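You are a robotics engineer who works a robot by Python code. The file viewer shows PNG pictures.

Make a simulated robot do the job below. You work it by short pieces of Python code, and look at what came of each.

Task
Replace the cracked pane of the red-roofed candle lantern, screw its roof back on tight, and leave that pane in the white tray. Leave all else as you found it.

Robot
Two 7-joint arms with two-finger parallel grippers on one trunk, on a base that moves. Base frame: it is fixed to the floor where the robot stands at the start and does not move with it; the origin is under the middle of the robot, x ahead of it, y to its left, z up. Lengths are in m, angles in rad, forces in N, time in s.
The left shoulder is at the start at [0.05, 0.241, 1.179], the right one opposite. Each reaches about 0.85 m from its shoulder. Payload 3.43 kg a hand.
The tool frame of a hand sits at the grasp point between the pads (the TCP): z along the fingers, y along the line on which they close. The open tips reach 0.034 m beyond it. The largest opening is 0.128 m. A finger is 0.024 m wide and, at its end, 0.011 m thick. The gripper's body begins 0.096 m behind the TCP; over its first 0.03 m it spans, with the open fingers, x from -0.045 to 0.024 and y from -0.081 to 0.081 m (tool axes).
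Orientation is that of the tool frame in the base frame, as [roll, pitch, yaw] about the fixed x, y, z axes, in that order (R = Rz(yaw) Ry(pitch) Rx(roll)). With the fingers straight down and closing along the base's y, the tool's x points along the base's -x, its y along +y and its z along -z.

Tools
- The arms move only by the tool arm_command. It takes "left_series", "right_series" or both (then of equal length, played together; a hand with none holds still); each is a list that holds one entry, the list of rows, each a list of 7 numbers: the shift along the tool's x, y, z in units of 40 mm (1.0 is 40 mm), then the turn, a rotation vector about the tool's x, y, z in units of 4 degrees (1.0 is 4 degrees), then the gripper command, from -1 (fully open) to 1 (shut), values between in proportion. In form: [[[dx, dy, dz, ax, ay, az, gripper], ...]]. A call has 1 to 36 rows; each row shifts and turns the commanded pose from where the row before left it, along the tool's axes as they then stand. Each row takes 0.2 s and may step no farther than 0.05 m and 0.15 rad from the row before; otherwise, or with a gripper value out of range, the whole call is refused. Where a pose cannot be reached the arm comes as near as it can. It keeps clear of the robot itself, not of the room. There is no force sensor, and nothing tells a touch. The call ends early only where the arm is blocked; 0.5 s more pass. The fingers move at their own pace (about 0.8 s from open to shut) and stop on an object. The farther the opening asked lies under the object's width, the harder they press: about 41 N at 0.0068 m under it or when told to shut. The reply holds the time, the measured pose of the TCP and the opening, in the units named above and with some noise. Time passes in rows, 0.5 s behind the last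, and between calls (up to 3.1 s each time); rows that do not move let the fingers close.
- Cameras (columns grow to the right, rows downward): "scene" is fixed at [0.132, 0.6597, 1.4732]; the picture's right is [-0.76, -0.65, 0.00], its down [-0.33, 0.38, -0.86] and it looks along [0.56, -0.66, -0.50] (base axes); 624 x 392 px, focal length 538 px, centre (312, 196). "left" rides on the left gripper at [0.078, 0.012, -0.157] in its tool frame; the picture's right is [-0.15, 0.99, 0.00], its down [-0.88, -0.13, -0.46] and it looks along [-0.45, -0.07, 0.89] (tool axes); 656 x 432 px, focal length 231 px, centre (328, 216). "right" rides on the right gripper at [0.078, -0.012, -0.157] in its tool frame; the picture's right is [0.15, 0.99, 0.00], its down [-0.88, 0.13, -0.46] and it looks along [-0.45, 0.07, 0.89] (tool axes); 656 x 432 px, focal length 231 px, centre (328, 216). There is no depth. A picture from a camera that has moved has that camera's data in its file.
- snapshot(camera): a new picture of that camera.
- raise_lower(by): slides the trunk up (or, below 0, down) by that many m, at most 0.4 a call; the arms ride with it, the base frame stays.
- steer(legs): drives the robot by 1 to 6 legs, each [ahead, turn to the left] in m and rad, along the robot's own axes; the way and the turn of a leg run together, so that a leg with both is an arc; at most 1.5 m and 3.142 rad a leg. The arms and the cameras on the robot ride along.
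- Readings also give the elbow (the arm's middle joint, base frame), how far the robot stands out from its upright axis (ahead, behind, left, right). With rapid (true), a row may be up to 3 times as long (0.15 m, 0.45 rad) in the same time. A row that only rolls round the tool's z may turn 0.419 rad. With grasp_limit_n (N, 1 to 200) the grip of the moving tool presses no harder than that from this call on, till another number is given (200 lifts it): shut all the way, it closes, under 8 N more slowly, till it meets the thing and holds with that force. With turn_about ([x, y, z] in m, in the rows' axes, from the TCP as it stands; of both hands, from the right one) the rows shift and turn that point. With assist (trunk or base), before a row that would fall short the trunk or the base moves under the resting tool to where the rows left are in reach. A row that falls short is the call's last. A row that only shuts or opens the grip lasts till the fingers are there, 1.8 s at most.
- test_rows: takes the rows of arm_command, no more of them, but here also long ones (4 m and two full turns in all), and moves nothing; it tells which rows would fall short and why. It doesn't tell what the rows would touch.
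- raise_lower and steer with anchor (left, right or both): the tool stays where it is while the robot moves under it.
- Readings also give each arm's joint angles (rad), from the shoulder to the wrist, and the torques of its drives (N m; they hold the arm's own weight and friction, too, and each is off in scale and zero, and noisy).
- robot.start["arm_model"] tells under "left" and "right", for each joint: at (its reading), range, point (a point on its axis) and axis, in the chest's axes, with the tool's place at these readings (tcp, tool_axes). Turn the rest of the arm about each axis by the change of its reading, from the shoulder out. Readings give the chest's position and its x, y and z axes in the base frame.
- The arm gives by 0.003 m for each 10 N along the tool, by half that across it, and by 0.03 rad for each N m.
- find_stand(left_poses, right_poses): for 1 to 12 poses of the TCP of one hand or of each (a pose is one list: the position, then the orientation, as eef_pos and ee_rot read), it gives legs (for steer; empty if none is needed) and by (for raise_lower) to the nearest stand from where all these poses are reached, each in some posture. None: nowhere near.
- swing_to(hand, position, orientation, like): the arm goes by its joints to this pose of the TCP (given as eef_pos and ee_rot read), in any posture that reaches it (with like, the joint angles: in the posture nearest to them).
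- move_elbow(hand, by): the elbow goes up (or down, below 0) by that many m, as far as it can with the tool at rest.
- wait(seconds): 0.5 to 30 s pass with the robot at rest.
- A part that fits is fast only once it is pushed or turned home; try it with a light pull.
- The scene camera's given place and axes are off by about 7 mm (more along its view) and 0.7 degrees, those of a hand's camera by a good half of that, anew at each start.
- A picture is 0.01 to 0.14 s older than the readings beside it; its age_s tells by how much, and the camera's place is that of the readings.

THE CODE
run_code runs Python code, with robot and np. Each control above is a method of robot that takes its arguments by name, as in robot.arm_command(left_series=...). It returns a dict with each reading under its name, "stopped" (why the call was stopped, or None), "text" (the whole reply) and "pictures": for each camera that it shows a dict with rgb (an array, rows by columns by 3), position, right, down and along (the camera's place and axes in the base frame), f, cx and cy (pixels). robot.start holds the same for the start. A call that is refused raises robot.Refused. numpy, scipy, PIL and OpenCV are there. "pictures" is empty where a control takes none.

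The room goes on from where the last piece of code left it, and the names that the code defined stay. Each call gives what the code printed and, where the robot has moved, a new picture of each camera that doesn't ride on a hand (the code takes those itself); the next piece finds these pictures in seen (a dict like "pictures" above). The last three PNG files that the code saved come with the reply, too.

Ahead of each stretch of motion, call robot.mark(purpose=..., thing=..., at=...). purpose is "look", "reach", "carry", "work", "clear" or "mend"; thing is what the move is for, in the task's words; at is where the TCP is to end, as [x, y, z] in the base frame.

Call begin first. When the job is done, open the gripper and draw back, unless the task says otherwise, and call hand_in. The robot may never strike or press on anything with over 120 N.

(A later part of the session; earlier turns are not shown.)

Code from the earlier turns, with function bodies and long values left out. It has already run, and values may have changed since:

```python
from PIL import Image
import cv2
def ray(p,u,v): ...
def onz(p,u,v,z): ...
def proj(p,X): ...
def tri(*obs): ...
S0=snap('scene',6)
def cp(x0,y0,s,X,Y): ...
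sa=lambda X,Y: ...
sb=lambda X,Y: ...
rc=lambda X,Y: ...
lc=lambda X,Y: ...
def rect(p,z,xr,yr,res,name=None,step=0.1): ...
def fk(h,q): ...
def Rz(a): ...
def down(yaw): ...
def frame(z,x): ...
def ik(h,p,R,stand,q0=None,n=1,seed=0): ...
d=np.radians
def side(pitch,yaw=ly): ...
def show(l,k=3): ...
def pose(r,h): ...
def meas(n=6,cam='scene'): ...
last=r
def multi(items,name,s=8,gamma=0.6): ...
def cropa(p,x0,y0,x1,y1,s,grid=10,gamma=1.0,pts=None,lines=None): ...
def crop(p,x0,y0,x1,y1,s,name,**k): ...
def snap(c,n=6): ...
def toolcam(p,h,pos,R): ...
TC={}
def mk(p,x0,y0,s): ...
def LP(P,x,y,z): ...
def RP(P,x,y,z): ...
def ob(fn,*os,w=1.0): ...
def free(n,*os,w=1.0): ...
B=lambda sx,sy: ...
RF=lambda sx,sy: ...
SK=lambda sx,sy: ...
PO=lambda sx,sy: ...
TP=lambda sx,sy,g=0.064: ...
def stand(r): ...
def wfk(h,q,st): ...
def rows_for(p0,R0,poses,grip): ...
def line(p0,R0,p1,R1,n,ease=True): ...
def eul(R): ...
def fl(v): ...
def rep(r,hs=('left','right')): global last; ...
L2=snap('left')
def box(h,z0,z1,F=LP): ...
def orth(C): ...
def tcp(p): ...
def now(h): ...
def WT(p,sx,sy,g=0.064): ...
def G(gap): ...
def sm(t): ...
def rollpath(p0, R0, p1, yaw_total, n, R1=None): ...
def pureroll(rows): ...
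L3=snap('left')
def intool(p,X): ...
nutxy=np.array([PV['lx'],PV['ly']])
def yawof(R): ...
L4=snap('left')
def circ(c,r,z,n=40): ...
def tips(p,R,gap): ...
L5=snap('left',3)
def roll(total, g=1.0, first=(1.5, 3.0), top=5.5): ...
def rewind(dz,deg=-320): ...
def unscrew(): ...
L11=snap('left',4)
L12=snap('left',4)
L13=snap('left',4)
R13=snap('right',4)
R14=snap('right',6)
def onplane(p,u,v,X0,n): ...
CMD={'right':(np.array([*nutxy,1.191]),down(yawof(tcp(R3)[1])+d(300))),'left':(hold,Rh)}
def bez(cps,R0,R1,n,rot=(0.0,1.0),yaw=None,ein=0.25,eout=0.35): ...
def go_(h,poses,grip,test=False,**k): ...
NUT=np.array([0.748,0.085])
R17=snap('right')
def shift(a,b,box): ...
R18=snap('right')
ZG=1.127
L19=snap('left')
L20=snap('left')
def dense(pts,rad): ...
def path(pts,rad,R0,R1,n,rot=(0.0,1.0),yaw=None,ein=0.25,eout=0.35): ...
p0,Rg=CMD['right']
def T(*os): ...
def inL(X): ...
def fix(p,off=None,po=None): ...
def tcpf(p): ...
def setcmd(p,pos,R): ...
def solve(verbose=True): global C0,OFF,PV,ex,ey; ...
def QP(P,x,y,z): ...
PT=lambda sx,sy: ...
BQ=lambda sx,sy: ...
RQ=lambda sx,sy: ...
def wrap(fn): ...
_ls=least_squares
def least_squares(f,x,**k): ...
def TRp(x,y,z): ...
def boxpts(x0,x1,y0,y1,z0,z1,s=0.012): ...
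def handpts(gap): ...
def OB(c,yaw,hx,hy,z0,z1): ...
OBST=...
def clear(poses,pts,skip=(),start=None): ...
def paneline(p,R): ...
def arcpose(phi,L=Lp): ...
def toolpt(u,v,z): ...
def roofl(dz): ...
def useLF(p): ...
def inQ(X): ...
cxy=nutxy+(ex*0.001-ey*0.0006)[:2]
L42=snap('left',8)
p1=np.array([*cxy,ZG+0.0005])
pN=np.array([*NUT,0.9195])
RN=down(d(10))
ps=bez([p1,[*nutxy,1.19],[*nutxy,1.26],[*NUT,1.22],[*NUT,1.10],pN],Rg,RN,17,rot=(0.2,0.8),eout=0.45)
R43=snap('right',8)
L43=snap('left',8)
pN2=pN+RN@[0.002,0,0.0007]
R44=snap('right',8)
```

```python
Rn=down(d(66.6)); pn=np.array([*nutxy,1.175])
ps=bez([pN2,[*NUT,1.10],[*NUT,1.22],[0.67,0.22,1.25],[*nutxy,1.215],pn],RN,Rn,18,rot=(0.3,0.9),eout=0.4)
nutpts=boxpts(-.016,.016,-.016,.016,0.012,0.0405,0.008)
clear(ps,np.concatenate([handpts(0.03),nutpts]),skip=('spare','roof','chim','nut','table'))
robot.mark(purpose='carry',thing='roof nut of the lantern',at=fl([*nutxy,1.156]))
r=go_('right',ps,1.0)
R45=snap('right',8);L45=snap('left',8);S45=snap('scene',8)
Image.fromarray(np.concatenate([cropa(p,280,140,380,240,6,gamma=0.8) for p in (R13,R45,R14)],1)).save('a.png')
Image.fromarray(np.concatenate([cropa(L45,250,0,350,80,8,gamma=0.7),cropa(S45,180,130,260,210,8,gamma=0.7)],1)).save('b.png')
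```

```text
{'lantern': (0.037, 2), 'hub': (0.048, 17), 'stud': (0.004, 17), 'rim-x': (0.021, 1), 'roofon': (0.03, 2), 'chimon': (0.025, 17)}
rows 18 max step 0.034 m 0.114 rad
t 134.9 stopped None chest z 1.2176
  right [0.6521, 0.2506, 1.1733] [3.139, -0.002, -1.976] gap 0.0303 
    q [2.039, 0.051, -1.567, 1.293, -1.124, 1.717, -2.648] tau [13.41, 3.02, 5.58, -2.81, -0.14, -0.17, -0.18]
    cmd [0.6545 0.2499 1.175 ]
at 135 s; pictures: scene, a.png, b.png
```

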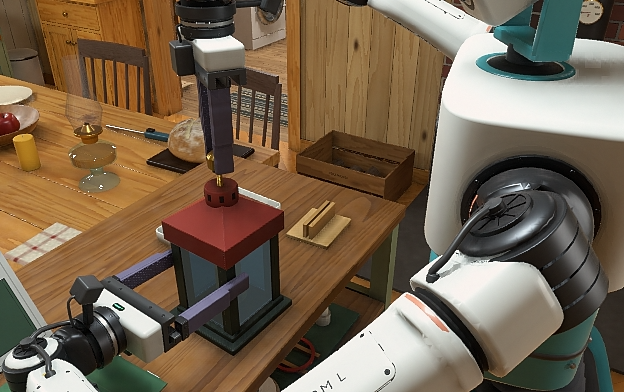

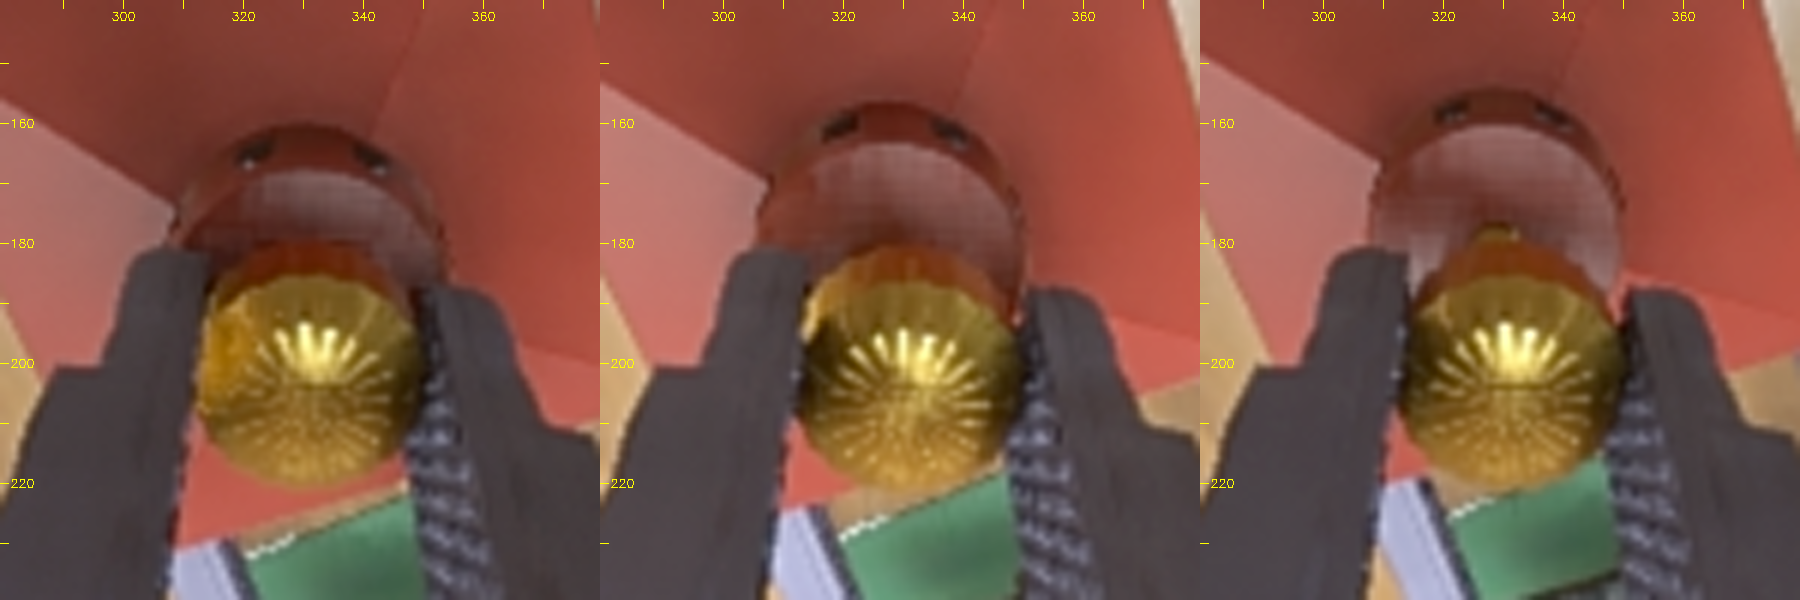

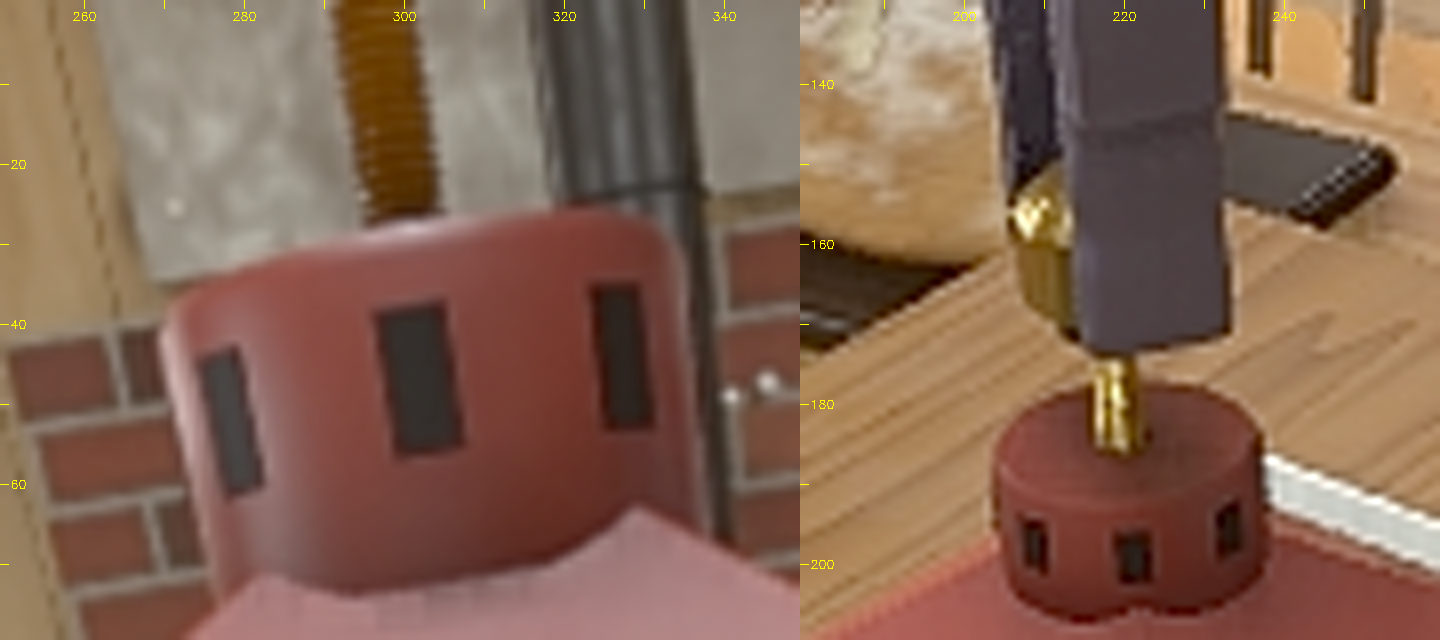

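```python
Image.fromarray(np.concatenate([cropa(p,250,85,410,225,4,gamma=0.8) for p in (R13,R45,R14)],1)).save('a.png')
def redmask(p):
    a=p['rgb'].astype(float); return np.clip((a[...,0]-a[...,1]*1.0)/(a[...,0]+1),0,1)
def edgefit(p,A,B,k=25):
    # subpixel line along a red/not-red border near the segment A-B
    m=redmask(p).astype(np.float32); A=np.array(A);B=np.array(B); t=(B-A)/np.linalg.norm(B-A); n=np.array([-t[1],t[0]]); P_=[]
    s=np.arange(-5,5.01,0.25)
    for u in np.linspace(0,1,k):
        c=A+(B-A)*u; q=(c+s[:,None]*n).astype(np.float32); v=cv2.remap(m,q[None,:,0],q[None,:,1],cv2.INTER_LINEAR)[0]
        g=np.abs(np.gradient(v))**3; P_.append(c+n*(g@s)/g.sum())
    return np.array(P_)
def roofpose(p,pos,R):
    cam=fix(TC['right']); cs=[QP(PV,a*PV['rh'],b*PV['rh'],PV['rz']) for a,b in [(1,1),(1,-1),(-1,-1),(-1,1)]]
    def uv(x):
        Rr=Rz(x[3])@R; return proj(cam,(np.array(cs)-pos-x[:3])@Rr)
    u0=uv(np.zeros(4)); obs=[]
    for (i,j),(a,b) in [((0,1),(.5,.93)),((1,2),(.05,.2)),((1,2),(.88,.96)),((2,3),(.05,.6)),((3,0),(.03,.2))]:
        obs.append((i,j,edgefit(p,u0[i]+(u0[j]-u0[i])*a,u0[i]+(u0[j]-u0[i])*b)))
    def f(x):
        u=uv(x); out=[]
        for i,j,P_ in obs:
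            t=(u[j]-u[i])/np.linalg.norm(u[j]-u[i]); out.append((P_-u[i])@[-t[1],t[0]])
        return np.concatenate(out)
    s=_ls(f,np.zeros(4),loss='soft_l1',f_scale=.3,x_scale=.001); return s.x,np.sqrt(np.mean(s.fun**2))
for nme,p,z in [('off 1.161',R13,1.161),('now 1.175',R45,1.175),('off 1.191',R14,1.191)]:
    print(nme,roofpose(p,np.array([*nutxy,z]),Rn))
for z in (0.052,0.066,0.082): print(z,proj(fix(TC['right']),np.array([0,0,z])))
print(proj(fix(TC['right']),np.array([0,0,0.018])),'nut centre seen (330.9,203.7)')
```

```text
off 1.161 (array([ 0.001 ,  0.0003, -0.0039,  0.0013]), np.float64(0.3823313842242275))
now 1.175 (array([-0.0017,  0.0012, -0.0022, -0.0024]), np.float64(0.505180290921747))
off 1.191 (array([-0.0009, -0.0002, -0.0023,  0.002 ]), np.float64(0.5107264654368878))
0.052 [330.5406 189.7661]
0.066 [330.397  184.8179]
0.082 [330.2505 179.7746]
[330.9681 204.4876] nut centre seen (330.9,203.7)
at 135 s; pictures: a.png
```

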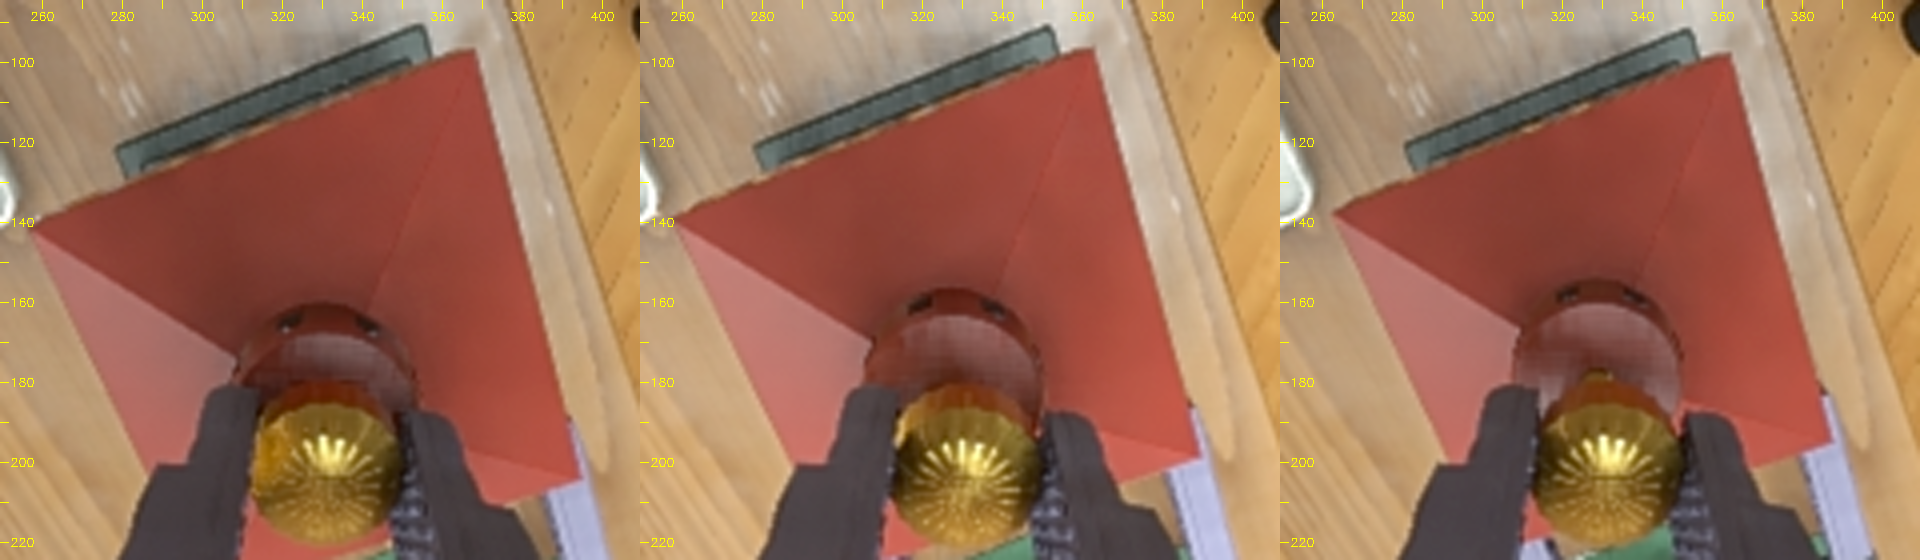

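```python
sxy=nutxy+[0.0020,-0.0011]
ps=[(np.array([*sxy,z]),Rn) for z in (1.174,1.172,1.169,1.166,1.163,1.161)]
r=go_('right',ps,1.0)
R46=snap('right',8);L46=snap('left',8)
print(roofpose(R46,np.array([*nutxy,1.161]),Rn),'nut in hand',shift(R45,R46,(315,178,347,224)))
Image.fromarray(np.concatenate([cropa(p,250,0,350,80,8,gamma=0.7) for p in (L13,L46)],1)).save('a.png')
```

```text
rows 6 max step 0.003 m 0.000 rad
t 136.3 stopped None chest z 1.2176
  right [0.6551, 0.2491, 1.1603] [-3.138, -0.002, -1.977] gap 0.0303 
    q [2.018, 0.059, -1.581, 1.319, -1.143, 1.696, -2.642] tau [13.75, 2.77, 5.1, -3.19, -0.4, 0.4, -0.11]
    cmd [0.6565 0.2488 1.161 ]
(array([ 0.0015,  0.0003, -0.0028, -0.0021]), np.float64(0.31461853378594284)) nut in hand (array([-0.03,  0.13]), 0.853)
at 136 s; pictures: scene, a.png
```

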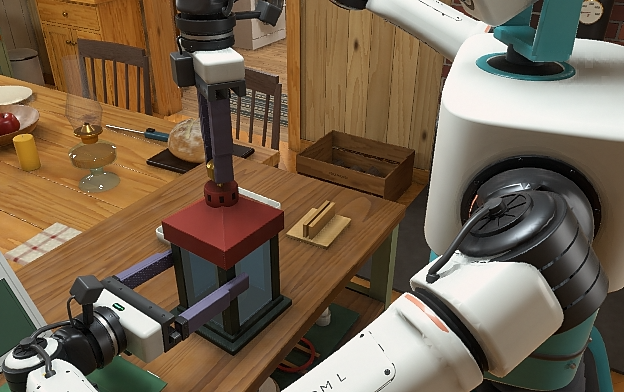

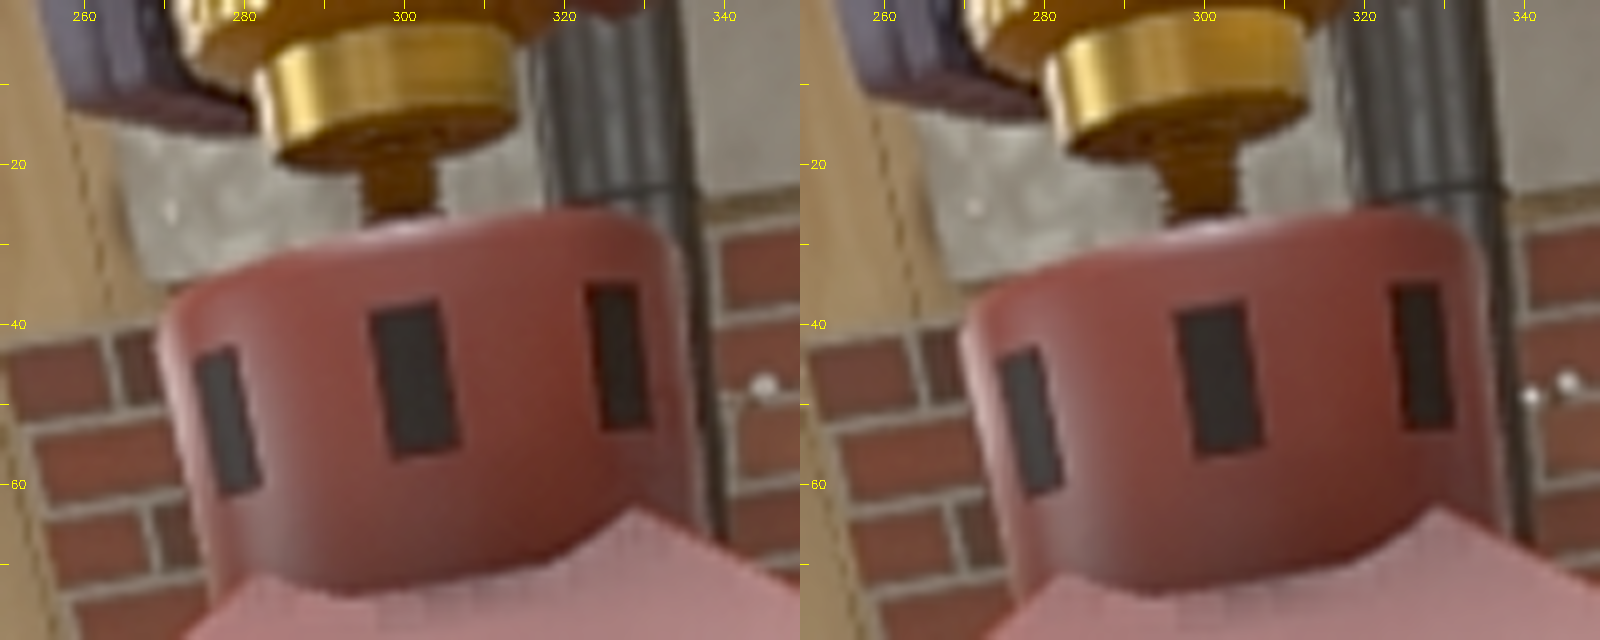

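```python
sxy=nutxy+[0.0007,-0.0003]
robot.mark(purpose='work',thing='roof nut of the lantern',at=fl([*sxy,1.15]))
r=go_('right',[(np.array([*sxy,z]),Rn) for z in (1.158,1.155,1.1525)],1.0)
L47=snap('left',6)
rows=roll(-150,first=(1.5,3),top=5.5)+[[0,0,0.025,0,0,2.0,1.0]]+roll(-162,first=(4,),top=5.9)
r=robot.arm_command(right_series=[rows]); rep(r)
L48=snap('left',6)
Image.fromarray(np.concatenate([cropa(p,260,0,340,60,6,gamma=0.7) for p in (L11,L12,L47,L48)],1)).save('a.png')
```

```text
rows 3 max step 0.003 m 0.000 rad
t 137.0 stopped None chest z 1.2178
  right [0.6542, 0.2482, 1.1558] [-3.138, -0.002, -1.978] gap 0.0303 
    q [2.009, 0.059, -1.585, 1.326, -1.15, 1.688, -2.635] tau [10.26, 0.79, 3.43, -1.71, -0.21, 0.05, -0.18]
    cmd [0.6552 0.2496 1.1525]
t 141.1 stopped None chest z 1.2192
  left [0.6504, 0.3088, 0.9912] [-3.13, -1.518, -1.501] gap 0.1118 
    q [0.935, 0.726, -1.208, 1.222, -0.428, 1.405, -1.796] tau [10.06, 2.49, 6.74, 4.26, 1.8, 0.12, -0.02]
  right [0.6562, 0.2482, 1.1546] [-3.138, -0.002, -1.275] gap 0.0303 
    q [2.503, -0.138, -2.3, 1.332, -0.4, 1.29, 2.552] tau [9.05, 3.56, 1.83, -3.76, -0.05, -0.24, -0.15]
at 141 s; pictures: scene, a.png
```

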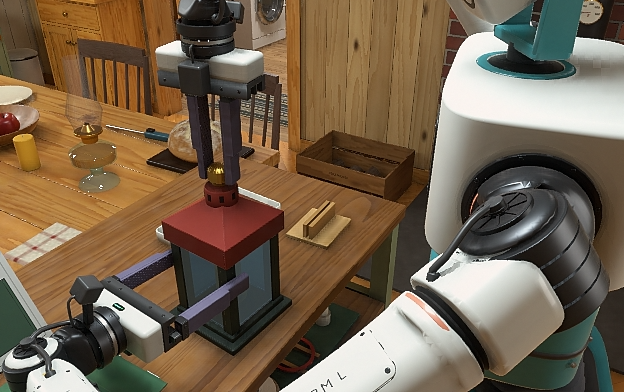

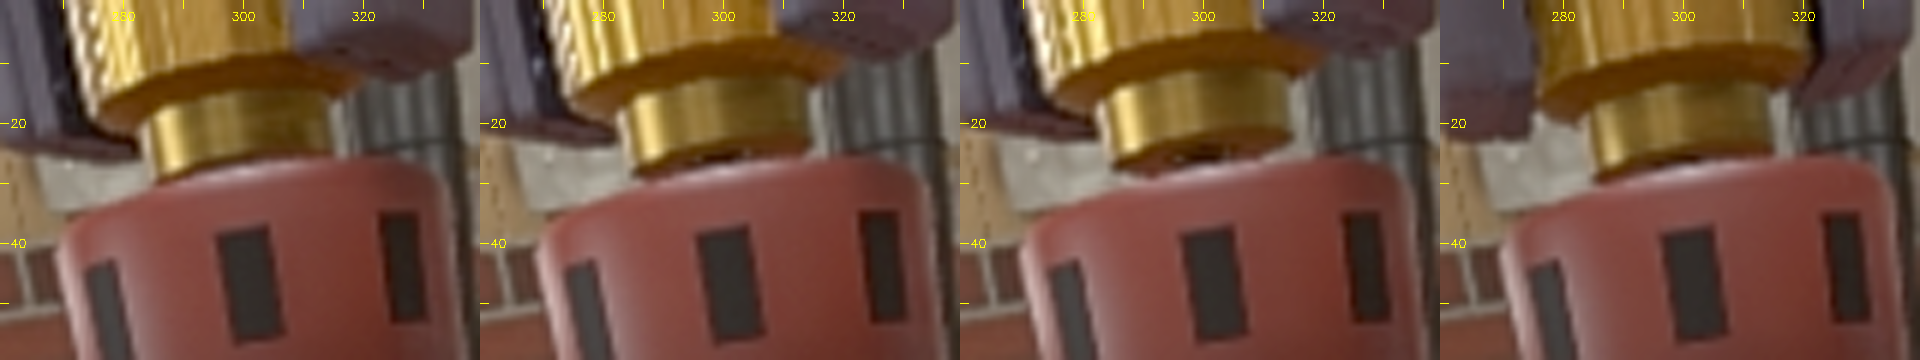

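```python
def screw(deg=320):
    rows=roll(-(deg-8)/2,first=(2,4),top=5.9)[:-1]
    done=sum(x[5] for x in rows)*4
    rows+=[[0,0,0.0325*deg/320,0,0,2.0,1.0]]+roll(-(deg-8-done),first=(4,),top=5.9)
    r=robot.arm_command(right_series=[rows]); rep(r,['right']); return r
rewind(-0.002,320); screw()
L49=snap('left',6)
rewind(0.0,320); screw()
L50=snap('left',6)
Image.fromarray(np.concatenate([cropa(p,260,0,340,60,6,gamma=0.7) for p in (L48,L49,L50,L4)],1)).save('a.png')
```

```text
t 146.0 stopped None chest z 1.2182
  right [0.655, 0.2499, 1.1541] [-3.141, 0.006, -1.977] gap 0.0302 
    q [1.929, 0.065, -1.482, 1.342, -1.246, 1.752, -2.602] tau [13.84, 1.81, 5.98, -2.08, -0.12, -0.15, -0.14]
t 149.8 stopped None chest z 1.2195
  right [0.6551, 0.2484, 1.1525] [3.141, 0.0, -1.281] gap 0.0303 
    q [2.487, -0.124, -2.279, 1.34, -0.429, 1.288, 2.576] tau [11.19, 3.53, 2.86, -5.24, 0.33, -0.6, -0.17]
t 155.1 stopped None chest z 1.2196
  right [0.6553, 0.25, 1.1529] [-3.141, 0.003, -1.976] gap 0.0302 
    q [1.915, 0.061, -1.473, 1.342, -1.262, 1.756, -2.599] tau [13.85, 0.57, 6.21, -1.87, 0.25, -0.24, -0.18]
t 158.9 stopped None chest z 1.2192
  right [0.6554, 0.2493, 1.1507] [-3.139, -0.001, -1.278] gap 0.0302 
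    q [2.471, -0.115, -2.258, 1.339, -0.457, 1.295, 2.592] tau [11.85, 4.06, 2.83, -4.61, 0.1, 0.0, -0.15]
at 159 s; pictures: scene, a.png
```

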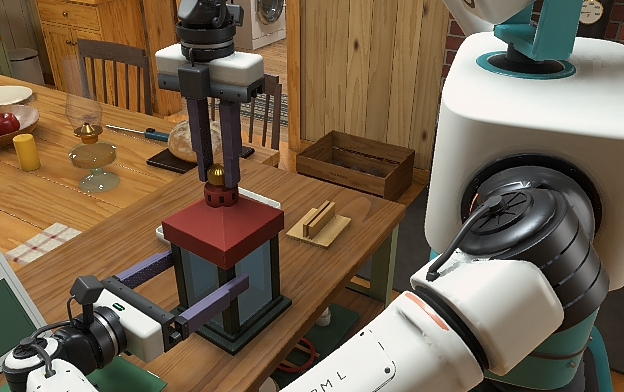

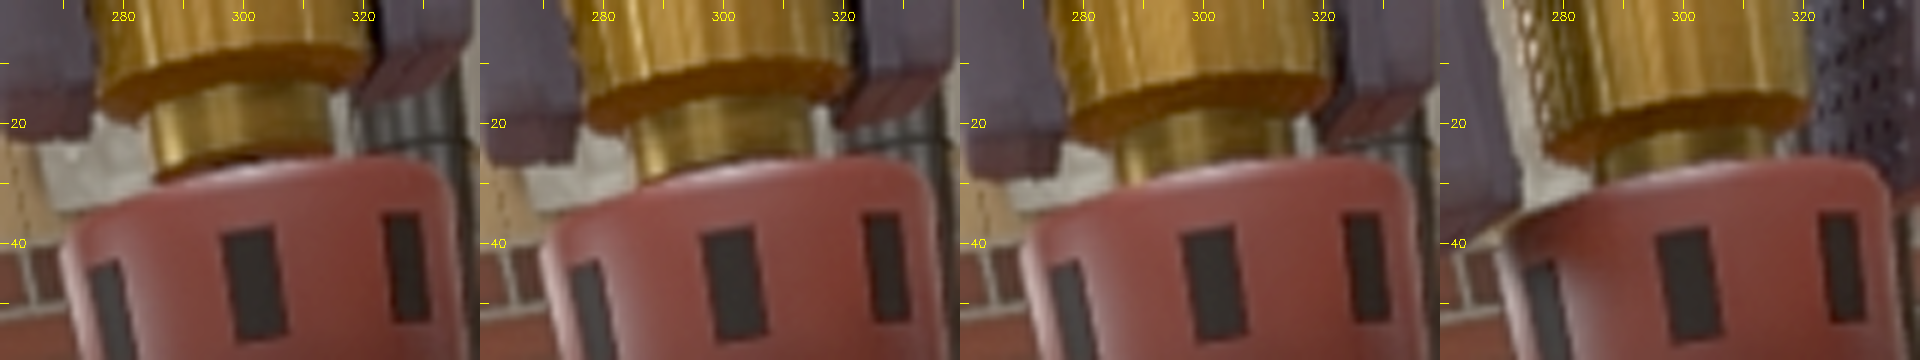

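```python
rewind(0.0,320); screw()
L51=snap('left',8)
def nutedge(p):
    a=p['rgb'].astype(float)[:,:,1]; out=[]
    for x in range(300,313):
        v=a[4:19,x]; g=-np.diff(v); k=np.argmax(g); lo=max(k-1,0); w=np.clip(g[lo:k+2],0,None); out.append(4.5+(w@np.arange(lo,lo+len(w)))/w.sum())
    return round(float(np.mean(out)),2)
print([nutedge(p) for p in (L48,L49,L50,L51,L3,L4,L5)])
Image.fromarray(np.concatenate([cropa(p,260,0,340,60,8,gamma=0.7) for p in (L51,L5)],1)).save('a.png')
```

```text
t 164.3 stopped None chest z 1.2175
  right [0.6546, 0.2493, 1.151] [-3.138, 0.001, -1.973] gap 0.0304 
    q [1.909, 0.061, -1.466, 1.342, -1.267, 1.763, -2.601] tau [13.94, 1.45, 5.97, -1.97, 0.03, -0.14, -0.19]
t 168.1 stopped None chest z 1.2201
  right [0.6556, 0.2486, 1.1495] [-3.14, 0.002, -1.282] gap 0.0304 
    q [2.461, -0.103, -2.243, 1.344, -0.48, 1.299, 2.609] tau [11.57, 3.9, 2.61, -5.33, 0.08, 0.07, -0.21]
[6.83, 9.17, 11.58, 13.83, 15.24, 15.12, 15.12]
at 168 s; pictures: scene, a.png
```

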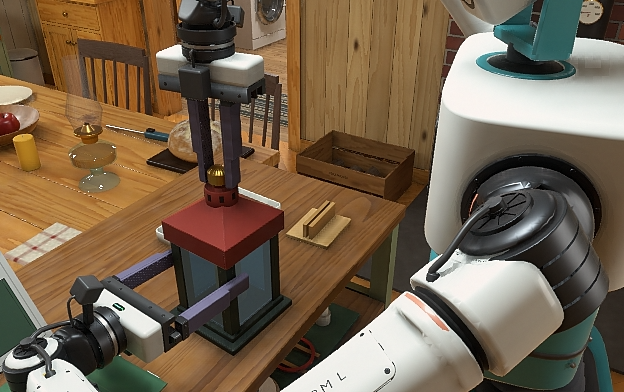

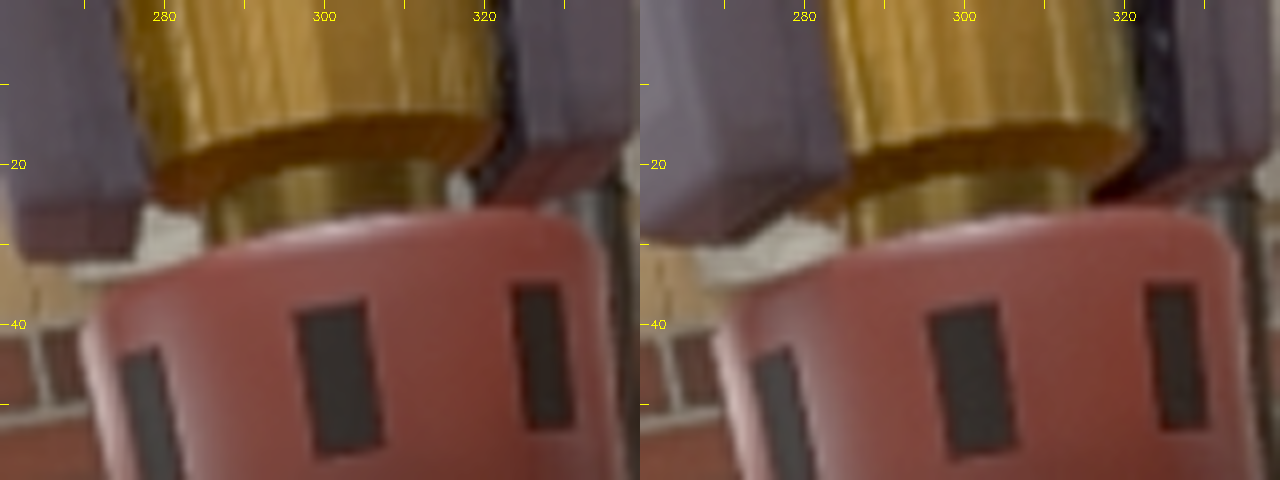

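```python
r=rewind(-0.0005,270)
y0=yawof(pose(r,'right')[1]); tot=0; log=[]
def tstep(deg,rows=None):
    global tot
    r=robot.arm_command(right_series=[rows or [[0,0,0,0,0,deg/8,1.0]]*2]); tot+=deg
    lag=np.degrees((yawof(pose(r,'right')[1])-(y0-d(tot))+np.pi)%(2*np.pi)-np.pi)
    L=snap('left',4); print(tot,'lag %.2f'%lag,'tau7',r['right_joint torques'][6],'gap',r['right_finger_gap'],'left tau',r['left_joint torques'][3:],'edge',nutedge(L),r['stopped'])
    global last; last=r
    return r
r=tstep(136,roll(-136,first=(2,4),top=5.5))
while tot<215 and abs(r['right_joint torques'][6]+0.18)<0.25 and not r['stopped']:
    r=tstep(14)
L52=snap('left',8)
Image.fromarray(np.concatenate([cropa(p,200,0,430,200,4,gamma=0.7) for p in (L52,L5)],1)).save('a.png')
```

```text
t 172.9 stopped None chest z 1.2174
  right [0.6553, 0.2499, 1.1501] [-3.14, 0.002, -2.846] gap 0.0304 
    q [1.965, 0.063, -1.543, 1.339, -1.197, 1.709, -1.749] tau [13.89, 1.76, 5.64, -1.89, -0.05, -0.13, -0.26]
136 lag -0.32 tau7 -0.17 gap 0.0304 left tau [3.12, 1.52, -0.42, 0.0] edge 15.6 None
150 lag -0.35 tau7 -0.11 gap 0.0304 left tau [2.58, 1.53, -0.36, -0.01] edge 15.31 None
164 lag 0.24 tau7 0.01 gap 0.0304 left tau [3.48, 1.64, -0.33, -0.03] edge 14.32 None
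178 lag 0.26 tau7 0.16 gap 0.0299 left tau [3.0, 1.58, -0.21, -0.04] edge 14.95 None
at 177 s; pictures: scene, a.png
```

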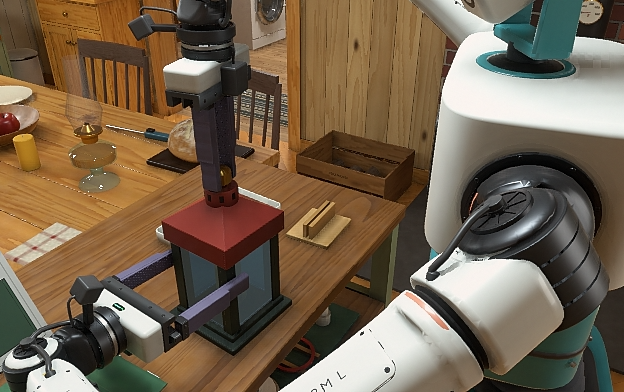

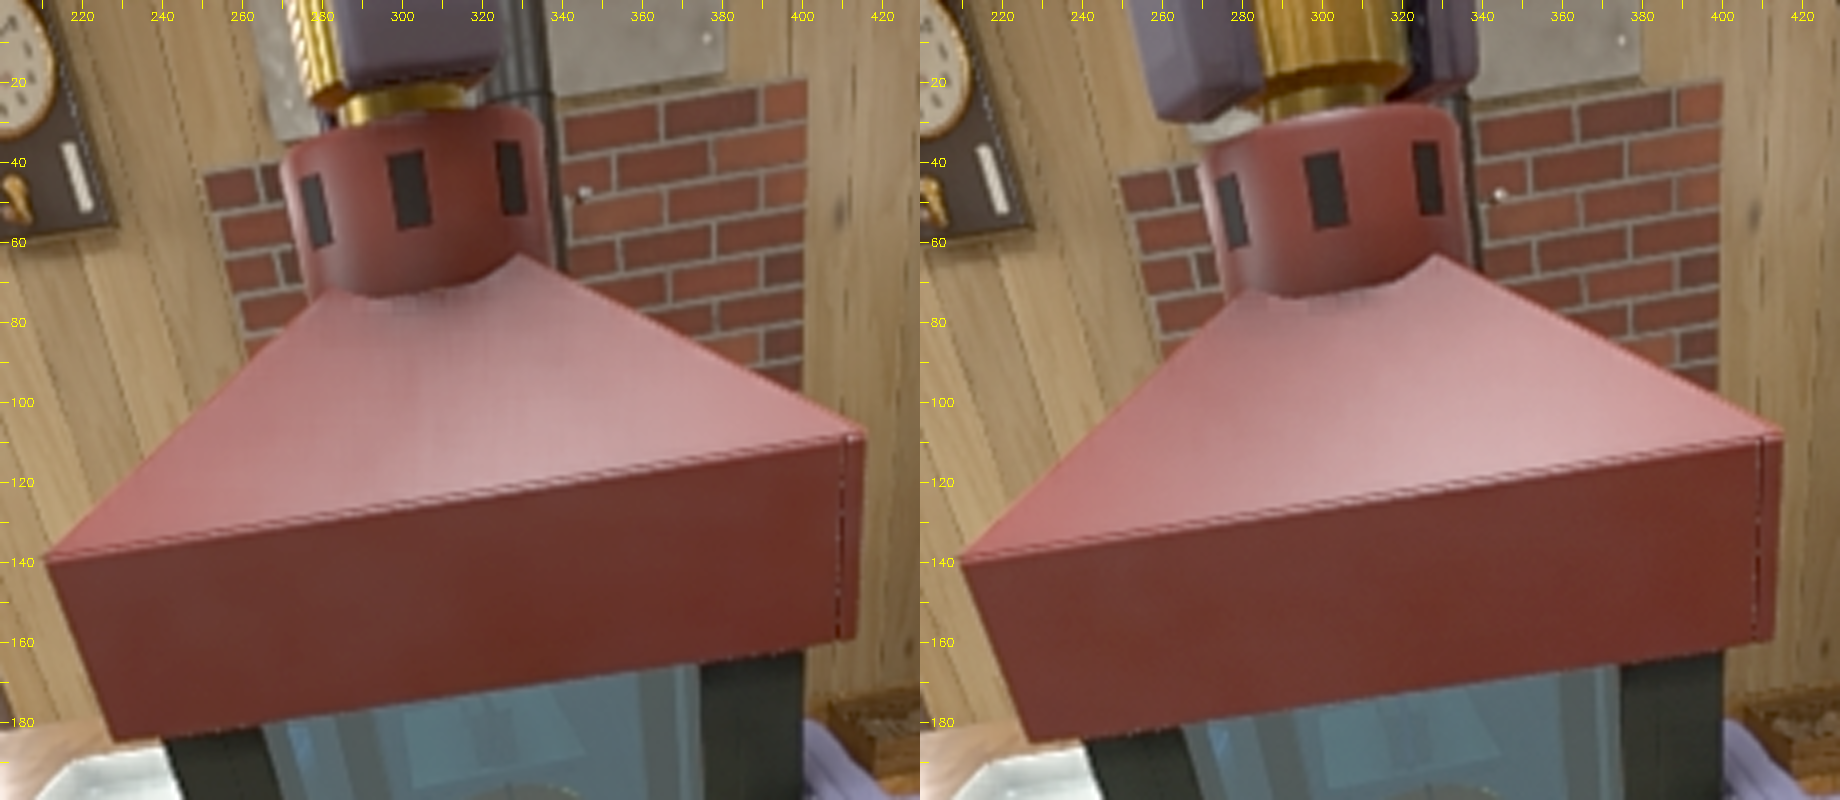

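```python
Ra=snap('right',6)
r=tstep(10); Rb=snap('right',6)
if r['right_joint torques'][6]+0.18<0.7: r=tstep(10)
Rc=snap('right',6)
Image.fromarray(np.concatenate([cropa(p,300,170,360,230,9,gamma=0.8) for p in (Ra,Rb,Rc)],1)).save('a.png')
```

```text
188 lag 0.92 tau7 0.4 gap 0.0299 left tau [3.36, 1.56, -0.37, 0.0] edge 15.22 None
198 lag 0.32 tau7 0.26 gap 0.0302 left tau [3.15, 1.5, -0.24, 0.0] edge 15.17 None
at 179 s; pictures: scene, a.png
```

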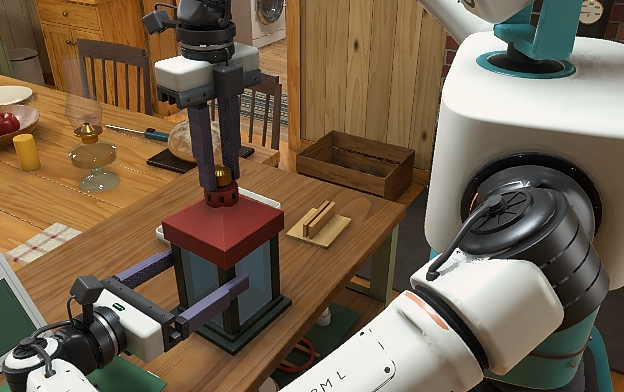

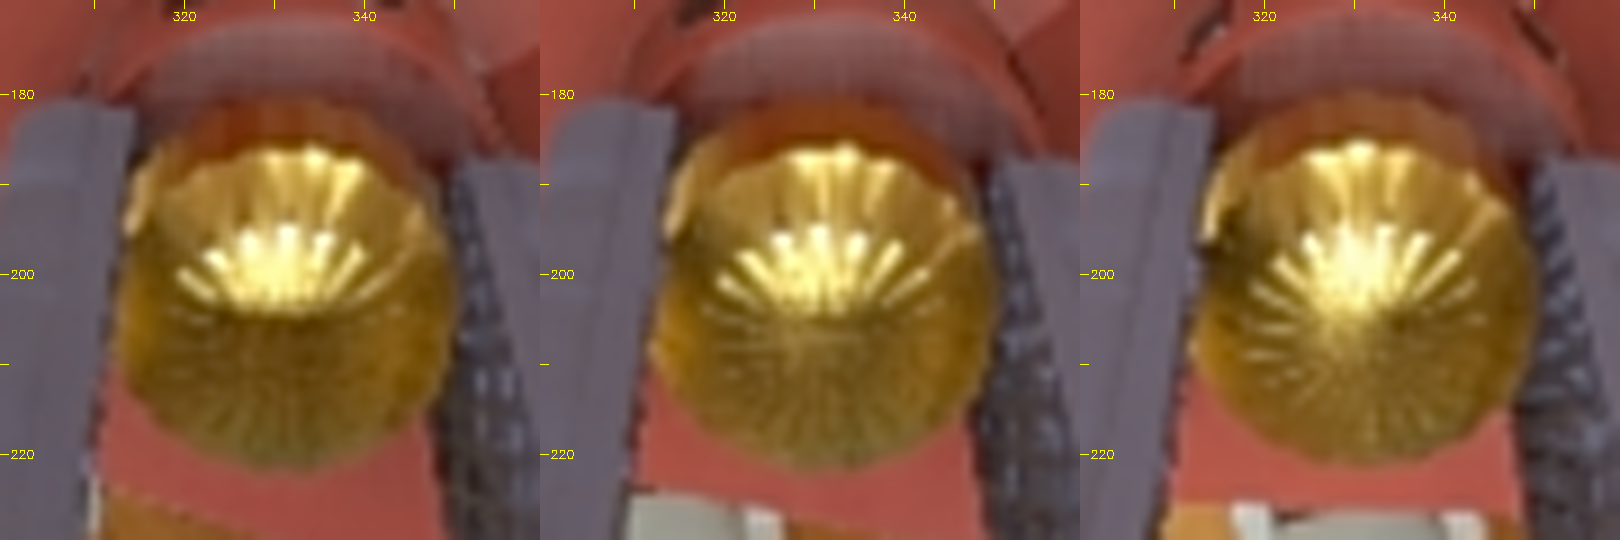

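```python
La=snap('left',10)
r=tstep(8)
Lb=snap('left',10); Rd=snap('right',6)
Image.fromarray(np.concatenate([cropa(p,265,0,335,40,12,gamma=0.8) for p in (La,Lb)],0)).save('a.png')
Image.fromarray(np.concatenate([cropa(p,300,170,360,230,9,gamma=0.8) for p in (Rc,Rd)],1)).save('b.png')
def phase(p):
    a=p['rgb'].astype(np.float32).mean(2); t=np.linspace(0,2*np.pi,720,endpoint=False); out=[]
    for rad in (9,11):
        v=cv2.remap(a,(331+rad*np.sin(t)).astype(np.float32)[None],(204.5-rad*0.95*np.cos(t)).astype(np.float32)[None],cv2.INTER_CUBIC)[0]
        F=np.fft.rfft(v); k=20+np.argmax(np.abs(F[20:30])); out.append((int(k),round(float(np.degrees(np.angle(F[24]))/24),1)))
    return out
print([phase(p) for p in (Ra,Rb,Rc,Rd)])
```

```text
206 lag 0.70 tau7 0.28 gap 0.0307 left tau [2.72, 1.41, -0.17, 0.04] edge 15.29 None
[[(20, 3.0), (21, 5.8)], [(20, -5.2), (21, -2.9)], [(22, -0.8), (20, -4.3)], [(20, 5.5), (20, -5.7)]]
at 180 s; pictures: scene, a.png, b.png
```

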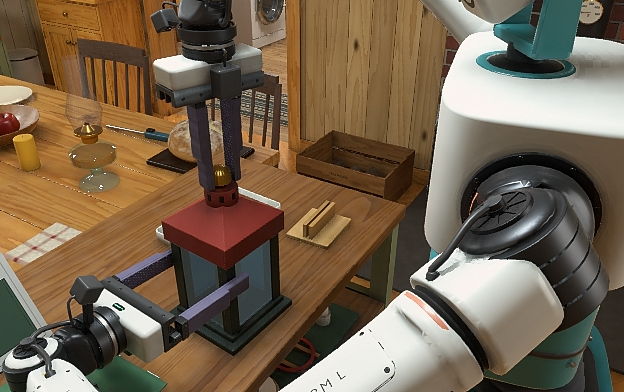

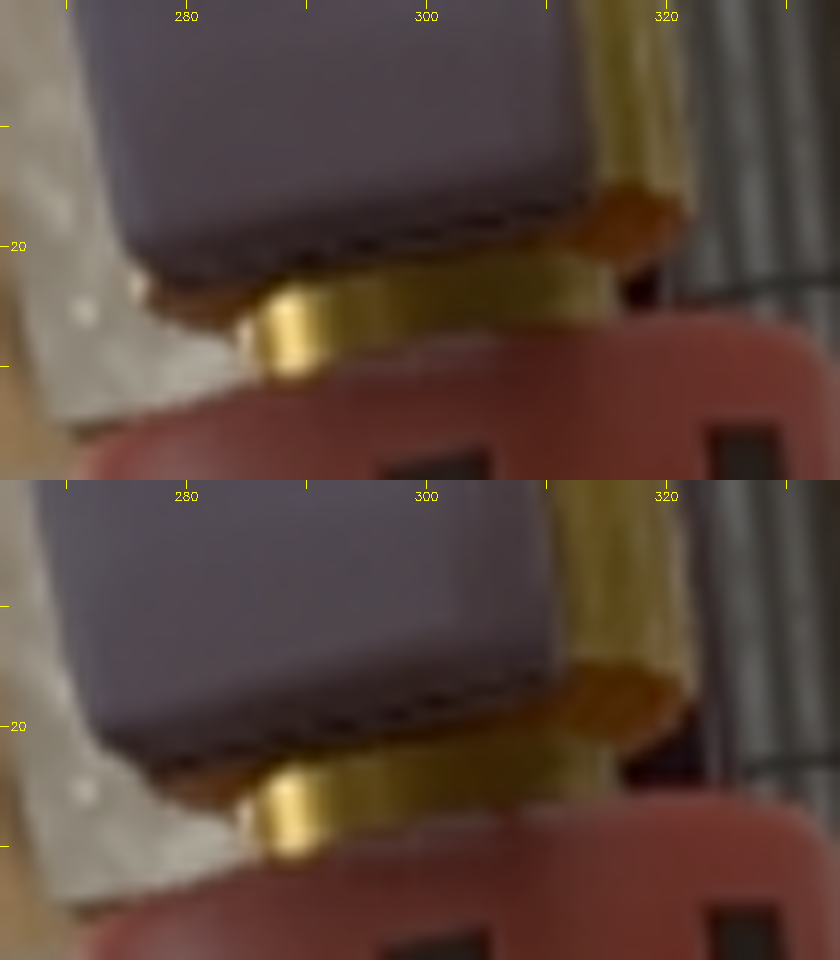

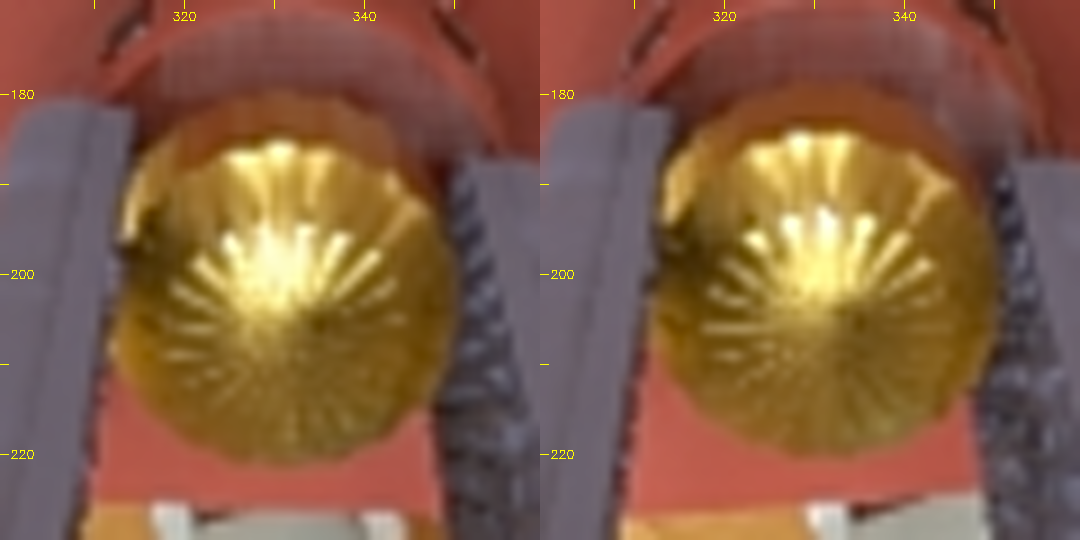

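```python
def edgecols(p,xs):
    a=p['rgb'].astype(float)[:,:,1]; out=[]
    for x in xs:
        v=a[8:20,x]; hi=np.median(v[:4]); lo=v[-2:].mean(); out.append(7.5+np.clip((v-lo)/(hi-lo),0,1)[4:].sum()+4)
    return np.round(out,2)
for nme,p in [('L3',L3),('L4',L4),('L5',L5),('L51',L51),('La',La),('Lb',Lb)]:
    print(nme,edgecols(p,range(313,319)),shift(L4,p,(292,32,312,60)),shift(L4,p,(368,170,405,215)))
```

```text
L3 [14.05 13.51 14.72 14.87 14.72 14.18] (array([1.86, 0.2 ]), 0.982) (array([ 2.06, -2.69]), 0.868)
L4 [14.83 15.04 14.57 14.47 14.31 14.82] (array([0., 0.]), 1.0) (array([0., 0.]), 1.0)
L5 [14.79 15.03 14.8  14.36 14.5  15.15] (array([0.09, 0.07]), 0.993) (array([ 0.04, -0.  ]), 0.997)
L51 [13.31 13.63 12.9  13.13 13.59 13.92] (array([0.93, 0.09]), 0.982) (array([ 0.1 , -0.03]), 0.996)
La [13.34 14.22 14.91 14.78 14.46 14.45] (array([ 1.09, -0.04]), 0.785) (array([ 0.12, -0.02]), 0.994)
Lb [14.72 14.43 14.88 14.81 14.57 14.96] (array([ 1.11, -0.07]), 0.809) (array([ 0.1 , -0.04]), 0.997)
at 180 s; pictures: none, as the robot has not moved
```

```python
pr,Rr=pose(last,'right'); pl,Rl=pose(last,'left')
pe=pr+[-0.07,-0.06,0.085]
psr=[(pr,Rr)]*4+path([pr,pr+[0,0,0.075],pe],[(0.035,0.05)],Rr,Rr,10)
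ple=pl-Rl[:,2]*0.10+[0,0,0.0]
psl=[(pl,Rl)]*4+path([pl,ple],[],Rl,Rl,10)
rr=rows_for(pr,Rr,psr,[G(0.05)]*6+[-1.0]*8); lr=rows_for(pl,Rl,psl,[1.0,-1.0,-1.0,-1.0]+[-1.0]*10)
t=robot.test_rows(left_series=[lr],right_series=[rr])['text']; print(t)
if 'every row is in reach' in t:
    robot.mark(purpose='clear',thing='red-roofed candle lantern',at=fl(pe))
    r=robot.arm_command(left_series=[lr],right_series=[rr]); rep(r)
    RE=snap('right',8);LE=snap('left',8);SE=snap('scene',8)
    Image.fromarray(np.concatenate([cropa(p,145,140,365,365,4,gamma=0.8) for p in (S0,SE)],1)).save('a.png')
    Image.fromarray(np.concatenate([cropa(p,130,0,430,290,3,gamma=0.7) for p in (L2,LE)],1)).save('b.png')
    crop(RE,0,0,656,300,2,'c.png',grid=20)
    print('lantern',shift(S0,SE,(262,296,296,322)),'roof',shift(S0,SE,(158,205,200,245)),'nut',shift(S0,SE,(203,160,238,195)),'stand',shift(S0,SE,(315,215,352,250)),'tray',shift(S0,SE,(152,222,162,242)))
```

```text
every row is in reach
t 184.6 stopped None chest z 1.2173
  left [0.6422, 0.4068, 0.9976] [-3.128, -1.519, -1.503] gap 0.1278 
    q [1.021, 0.728, -1.216, 0.887, -0.396, 1.723, -1.857] tau [10.39, 2.91, 5.3, 2.89, 1.31, 0.35, 0.0]
  right [0.5836, 0.1916, 1.2336] [-3.139, -0.001, -0.154] gap 0.1279 
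    q [2.553, 0.141, -1.901, 1.564, -0.602, 1.506, 1.752] tau [8.86, 3.76, 3.68, -5.0, -0.22, -0.18, -0.14]
lantern (array([-0.44, -0.31]), 0.943) roof (array([ 0.07, -0.22]), 0.989) nut (array([-0.36, -0.38]), 0.931) stand (array([0.55, 0.05]), 0.951) tray (array([-0.01, -0.09]), 0.988)
at 185 s; pictures: scene, a.png, b.png, c.png
```

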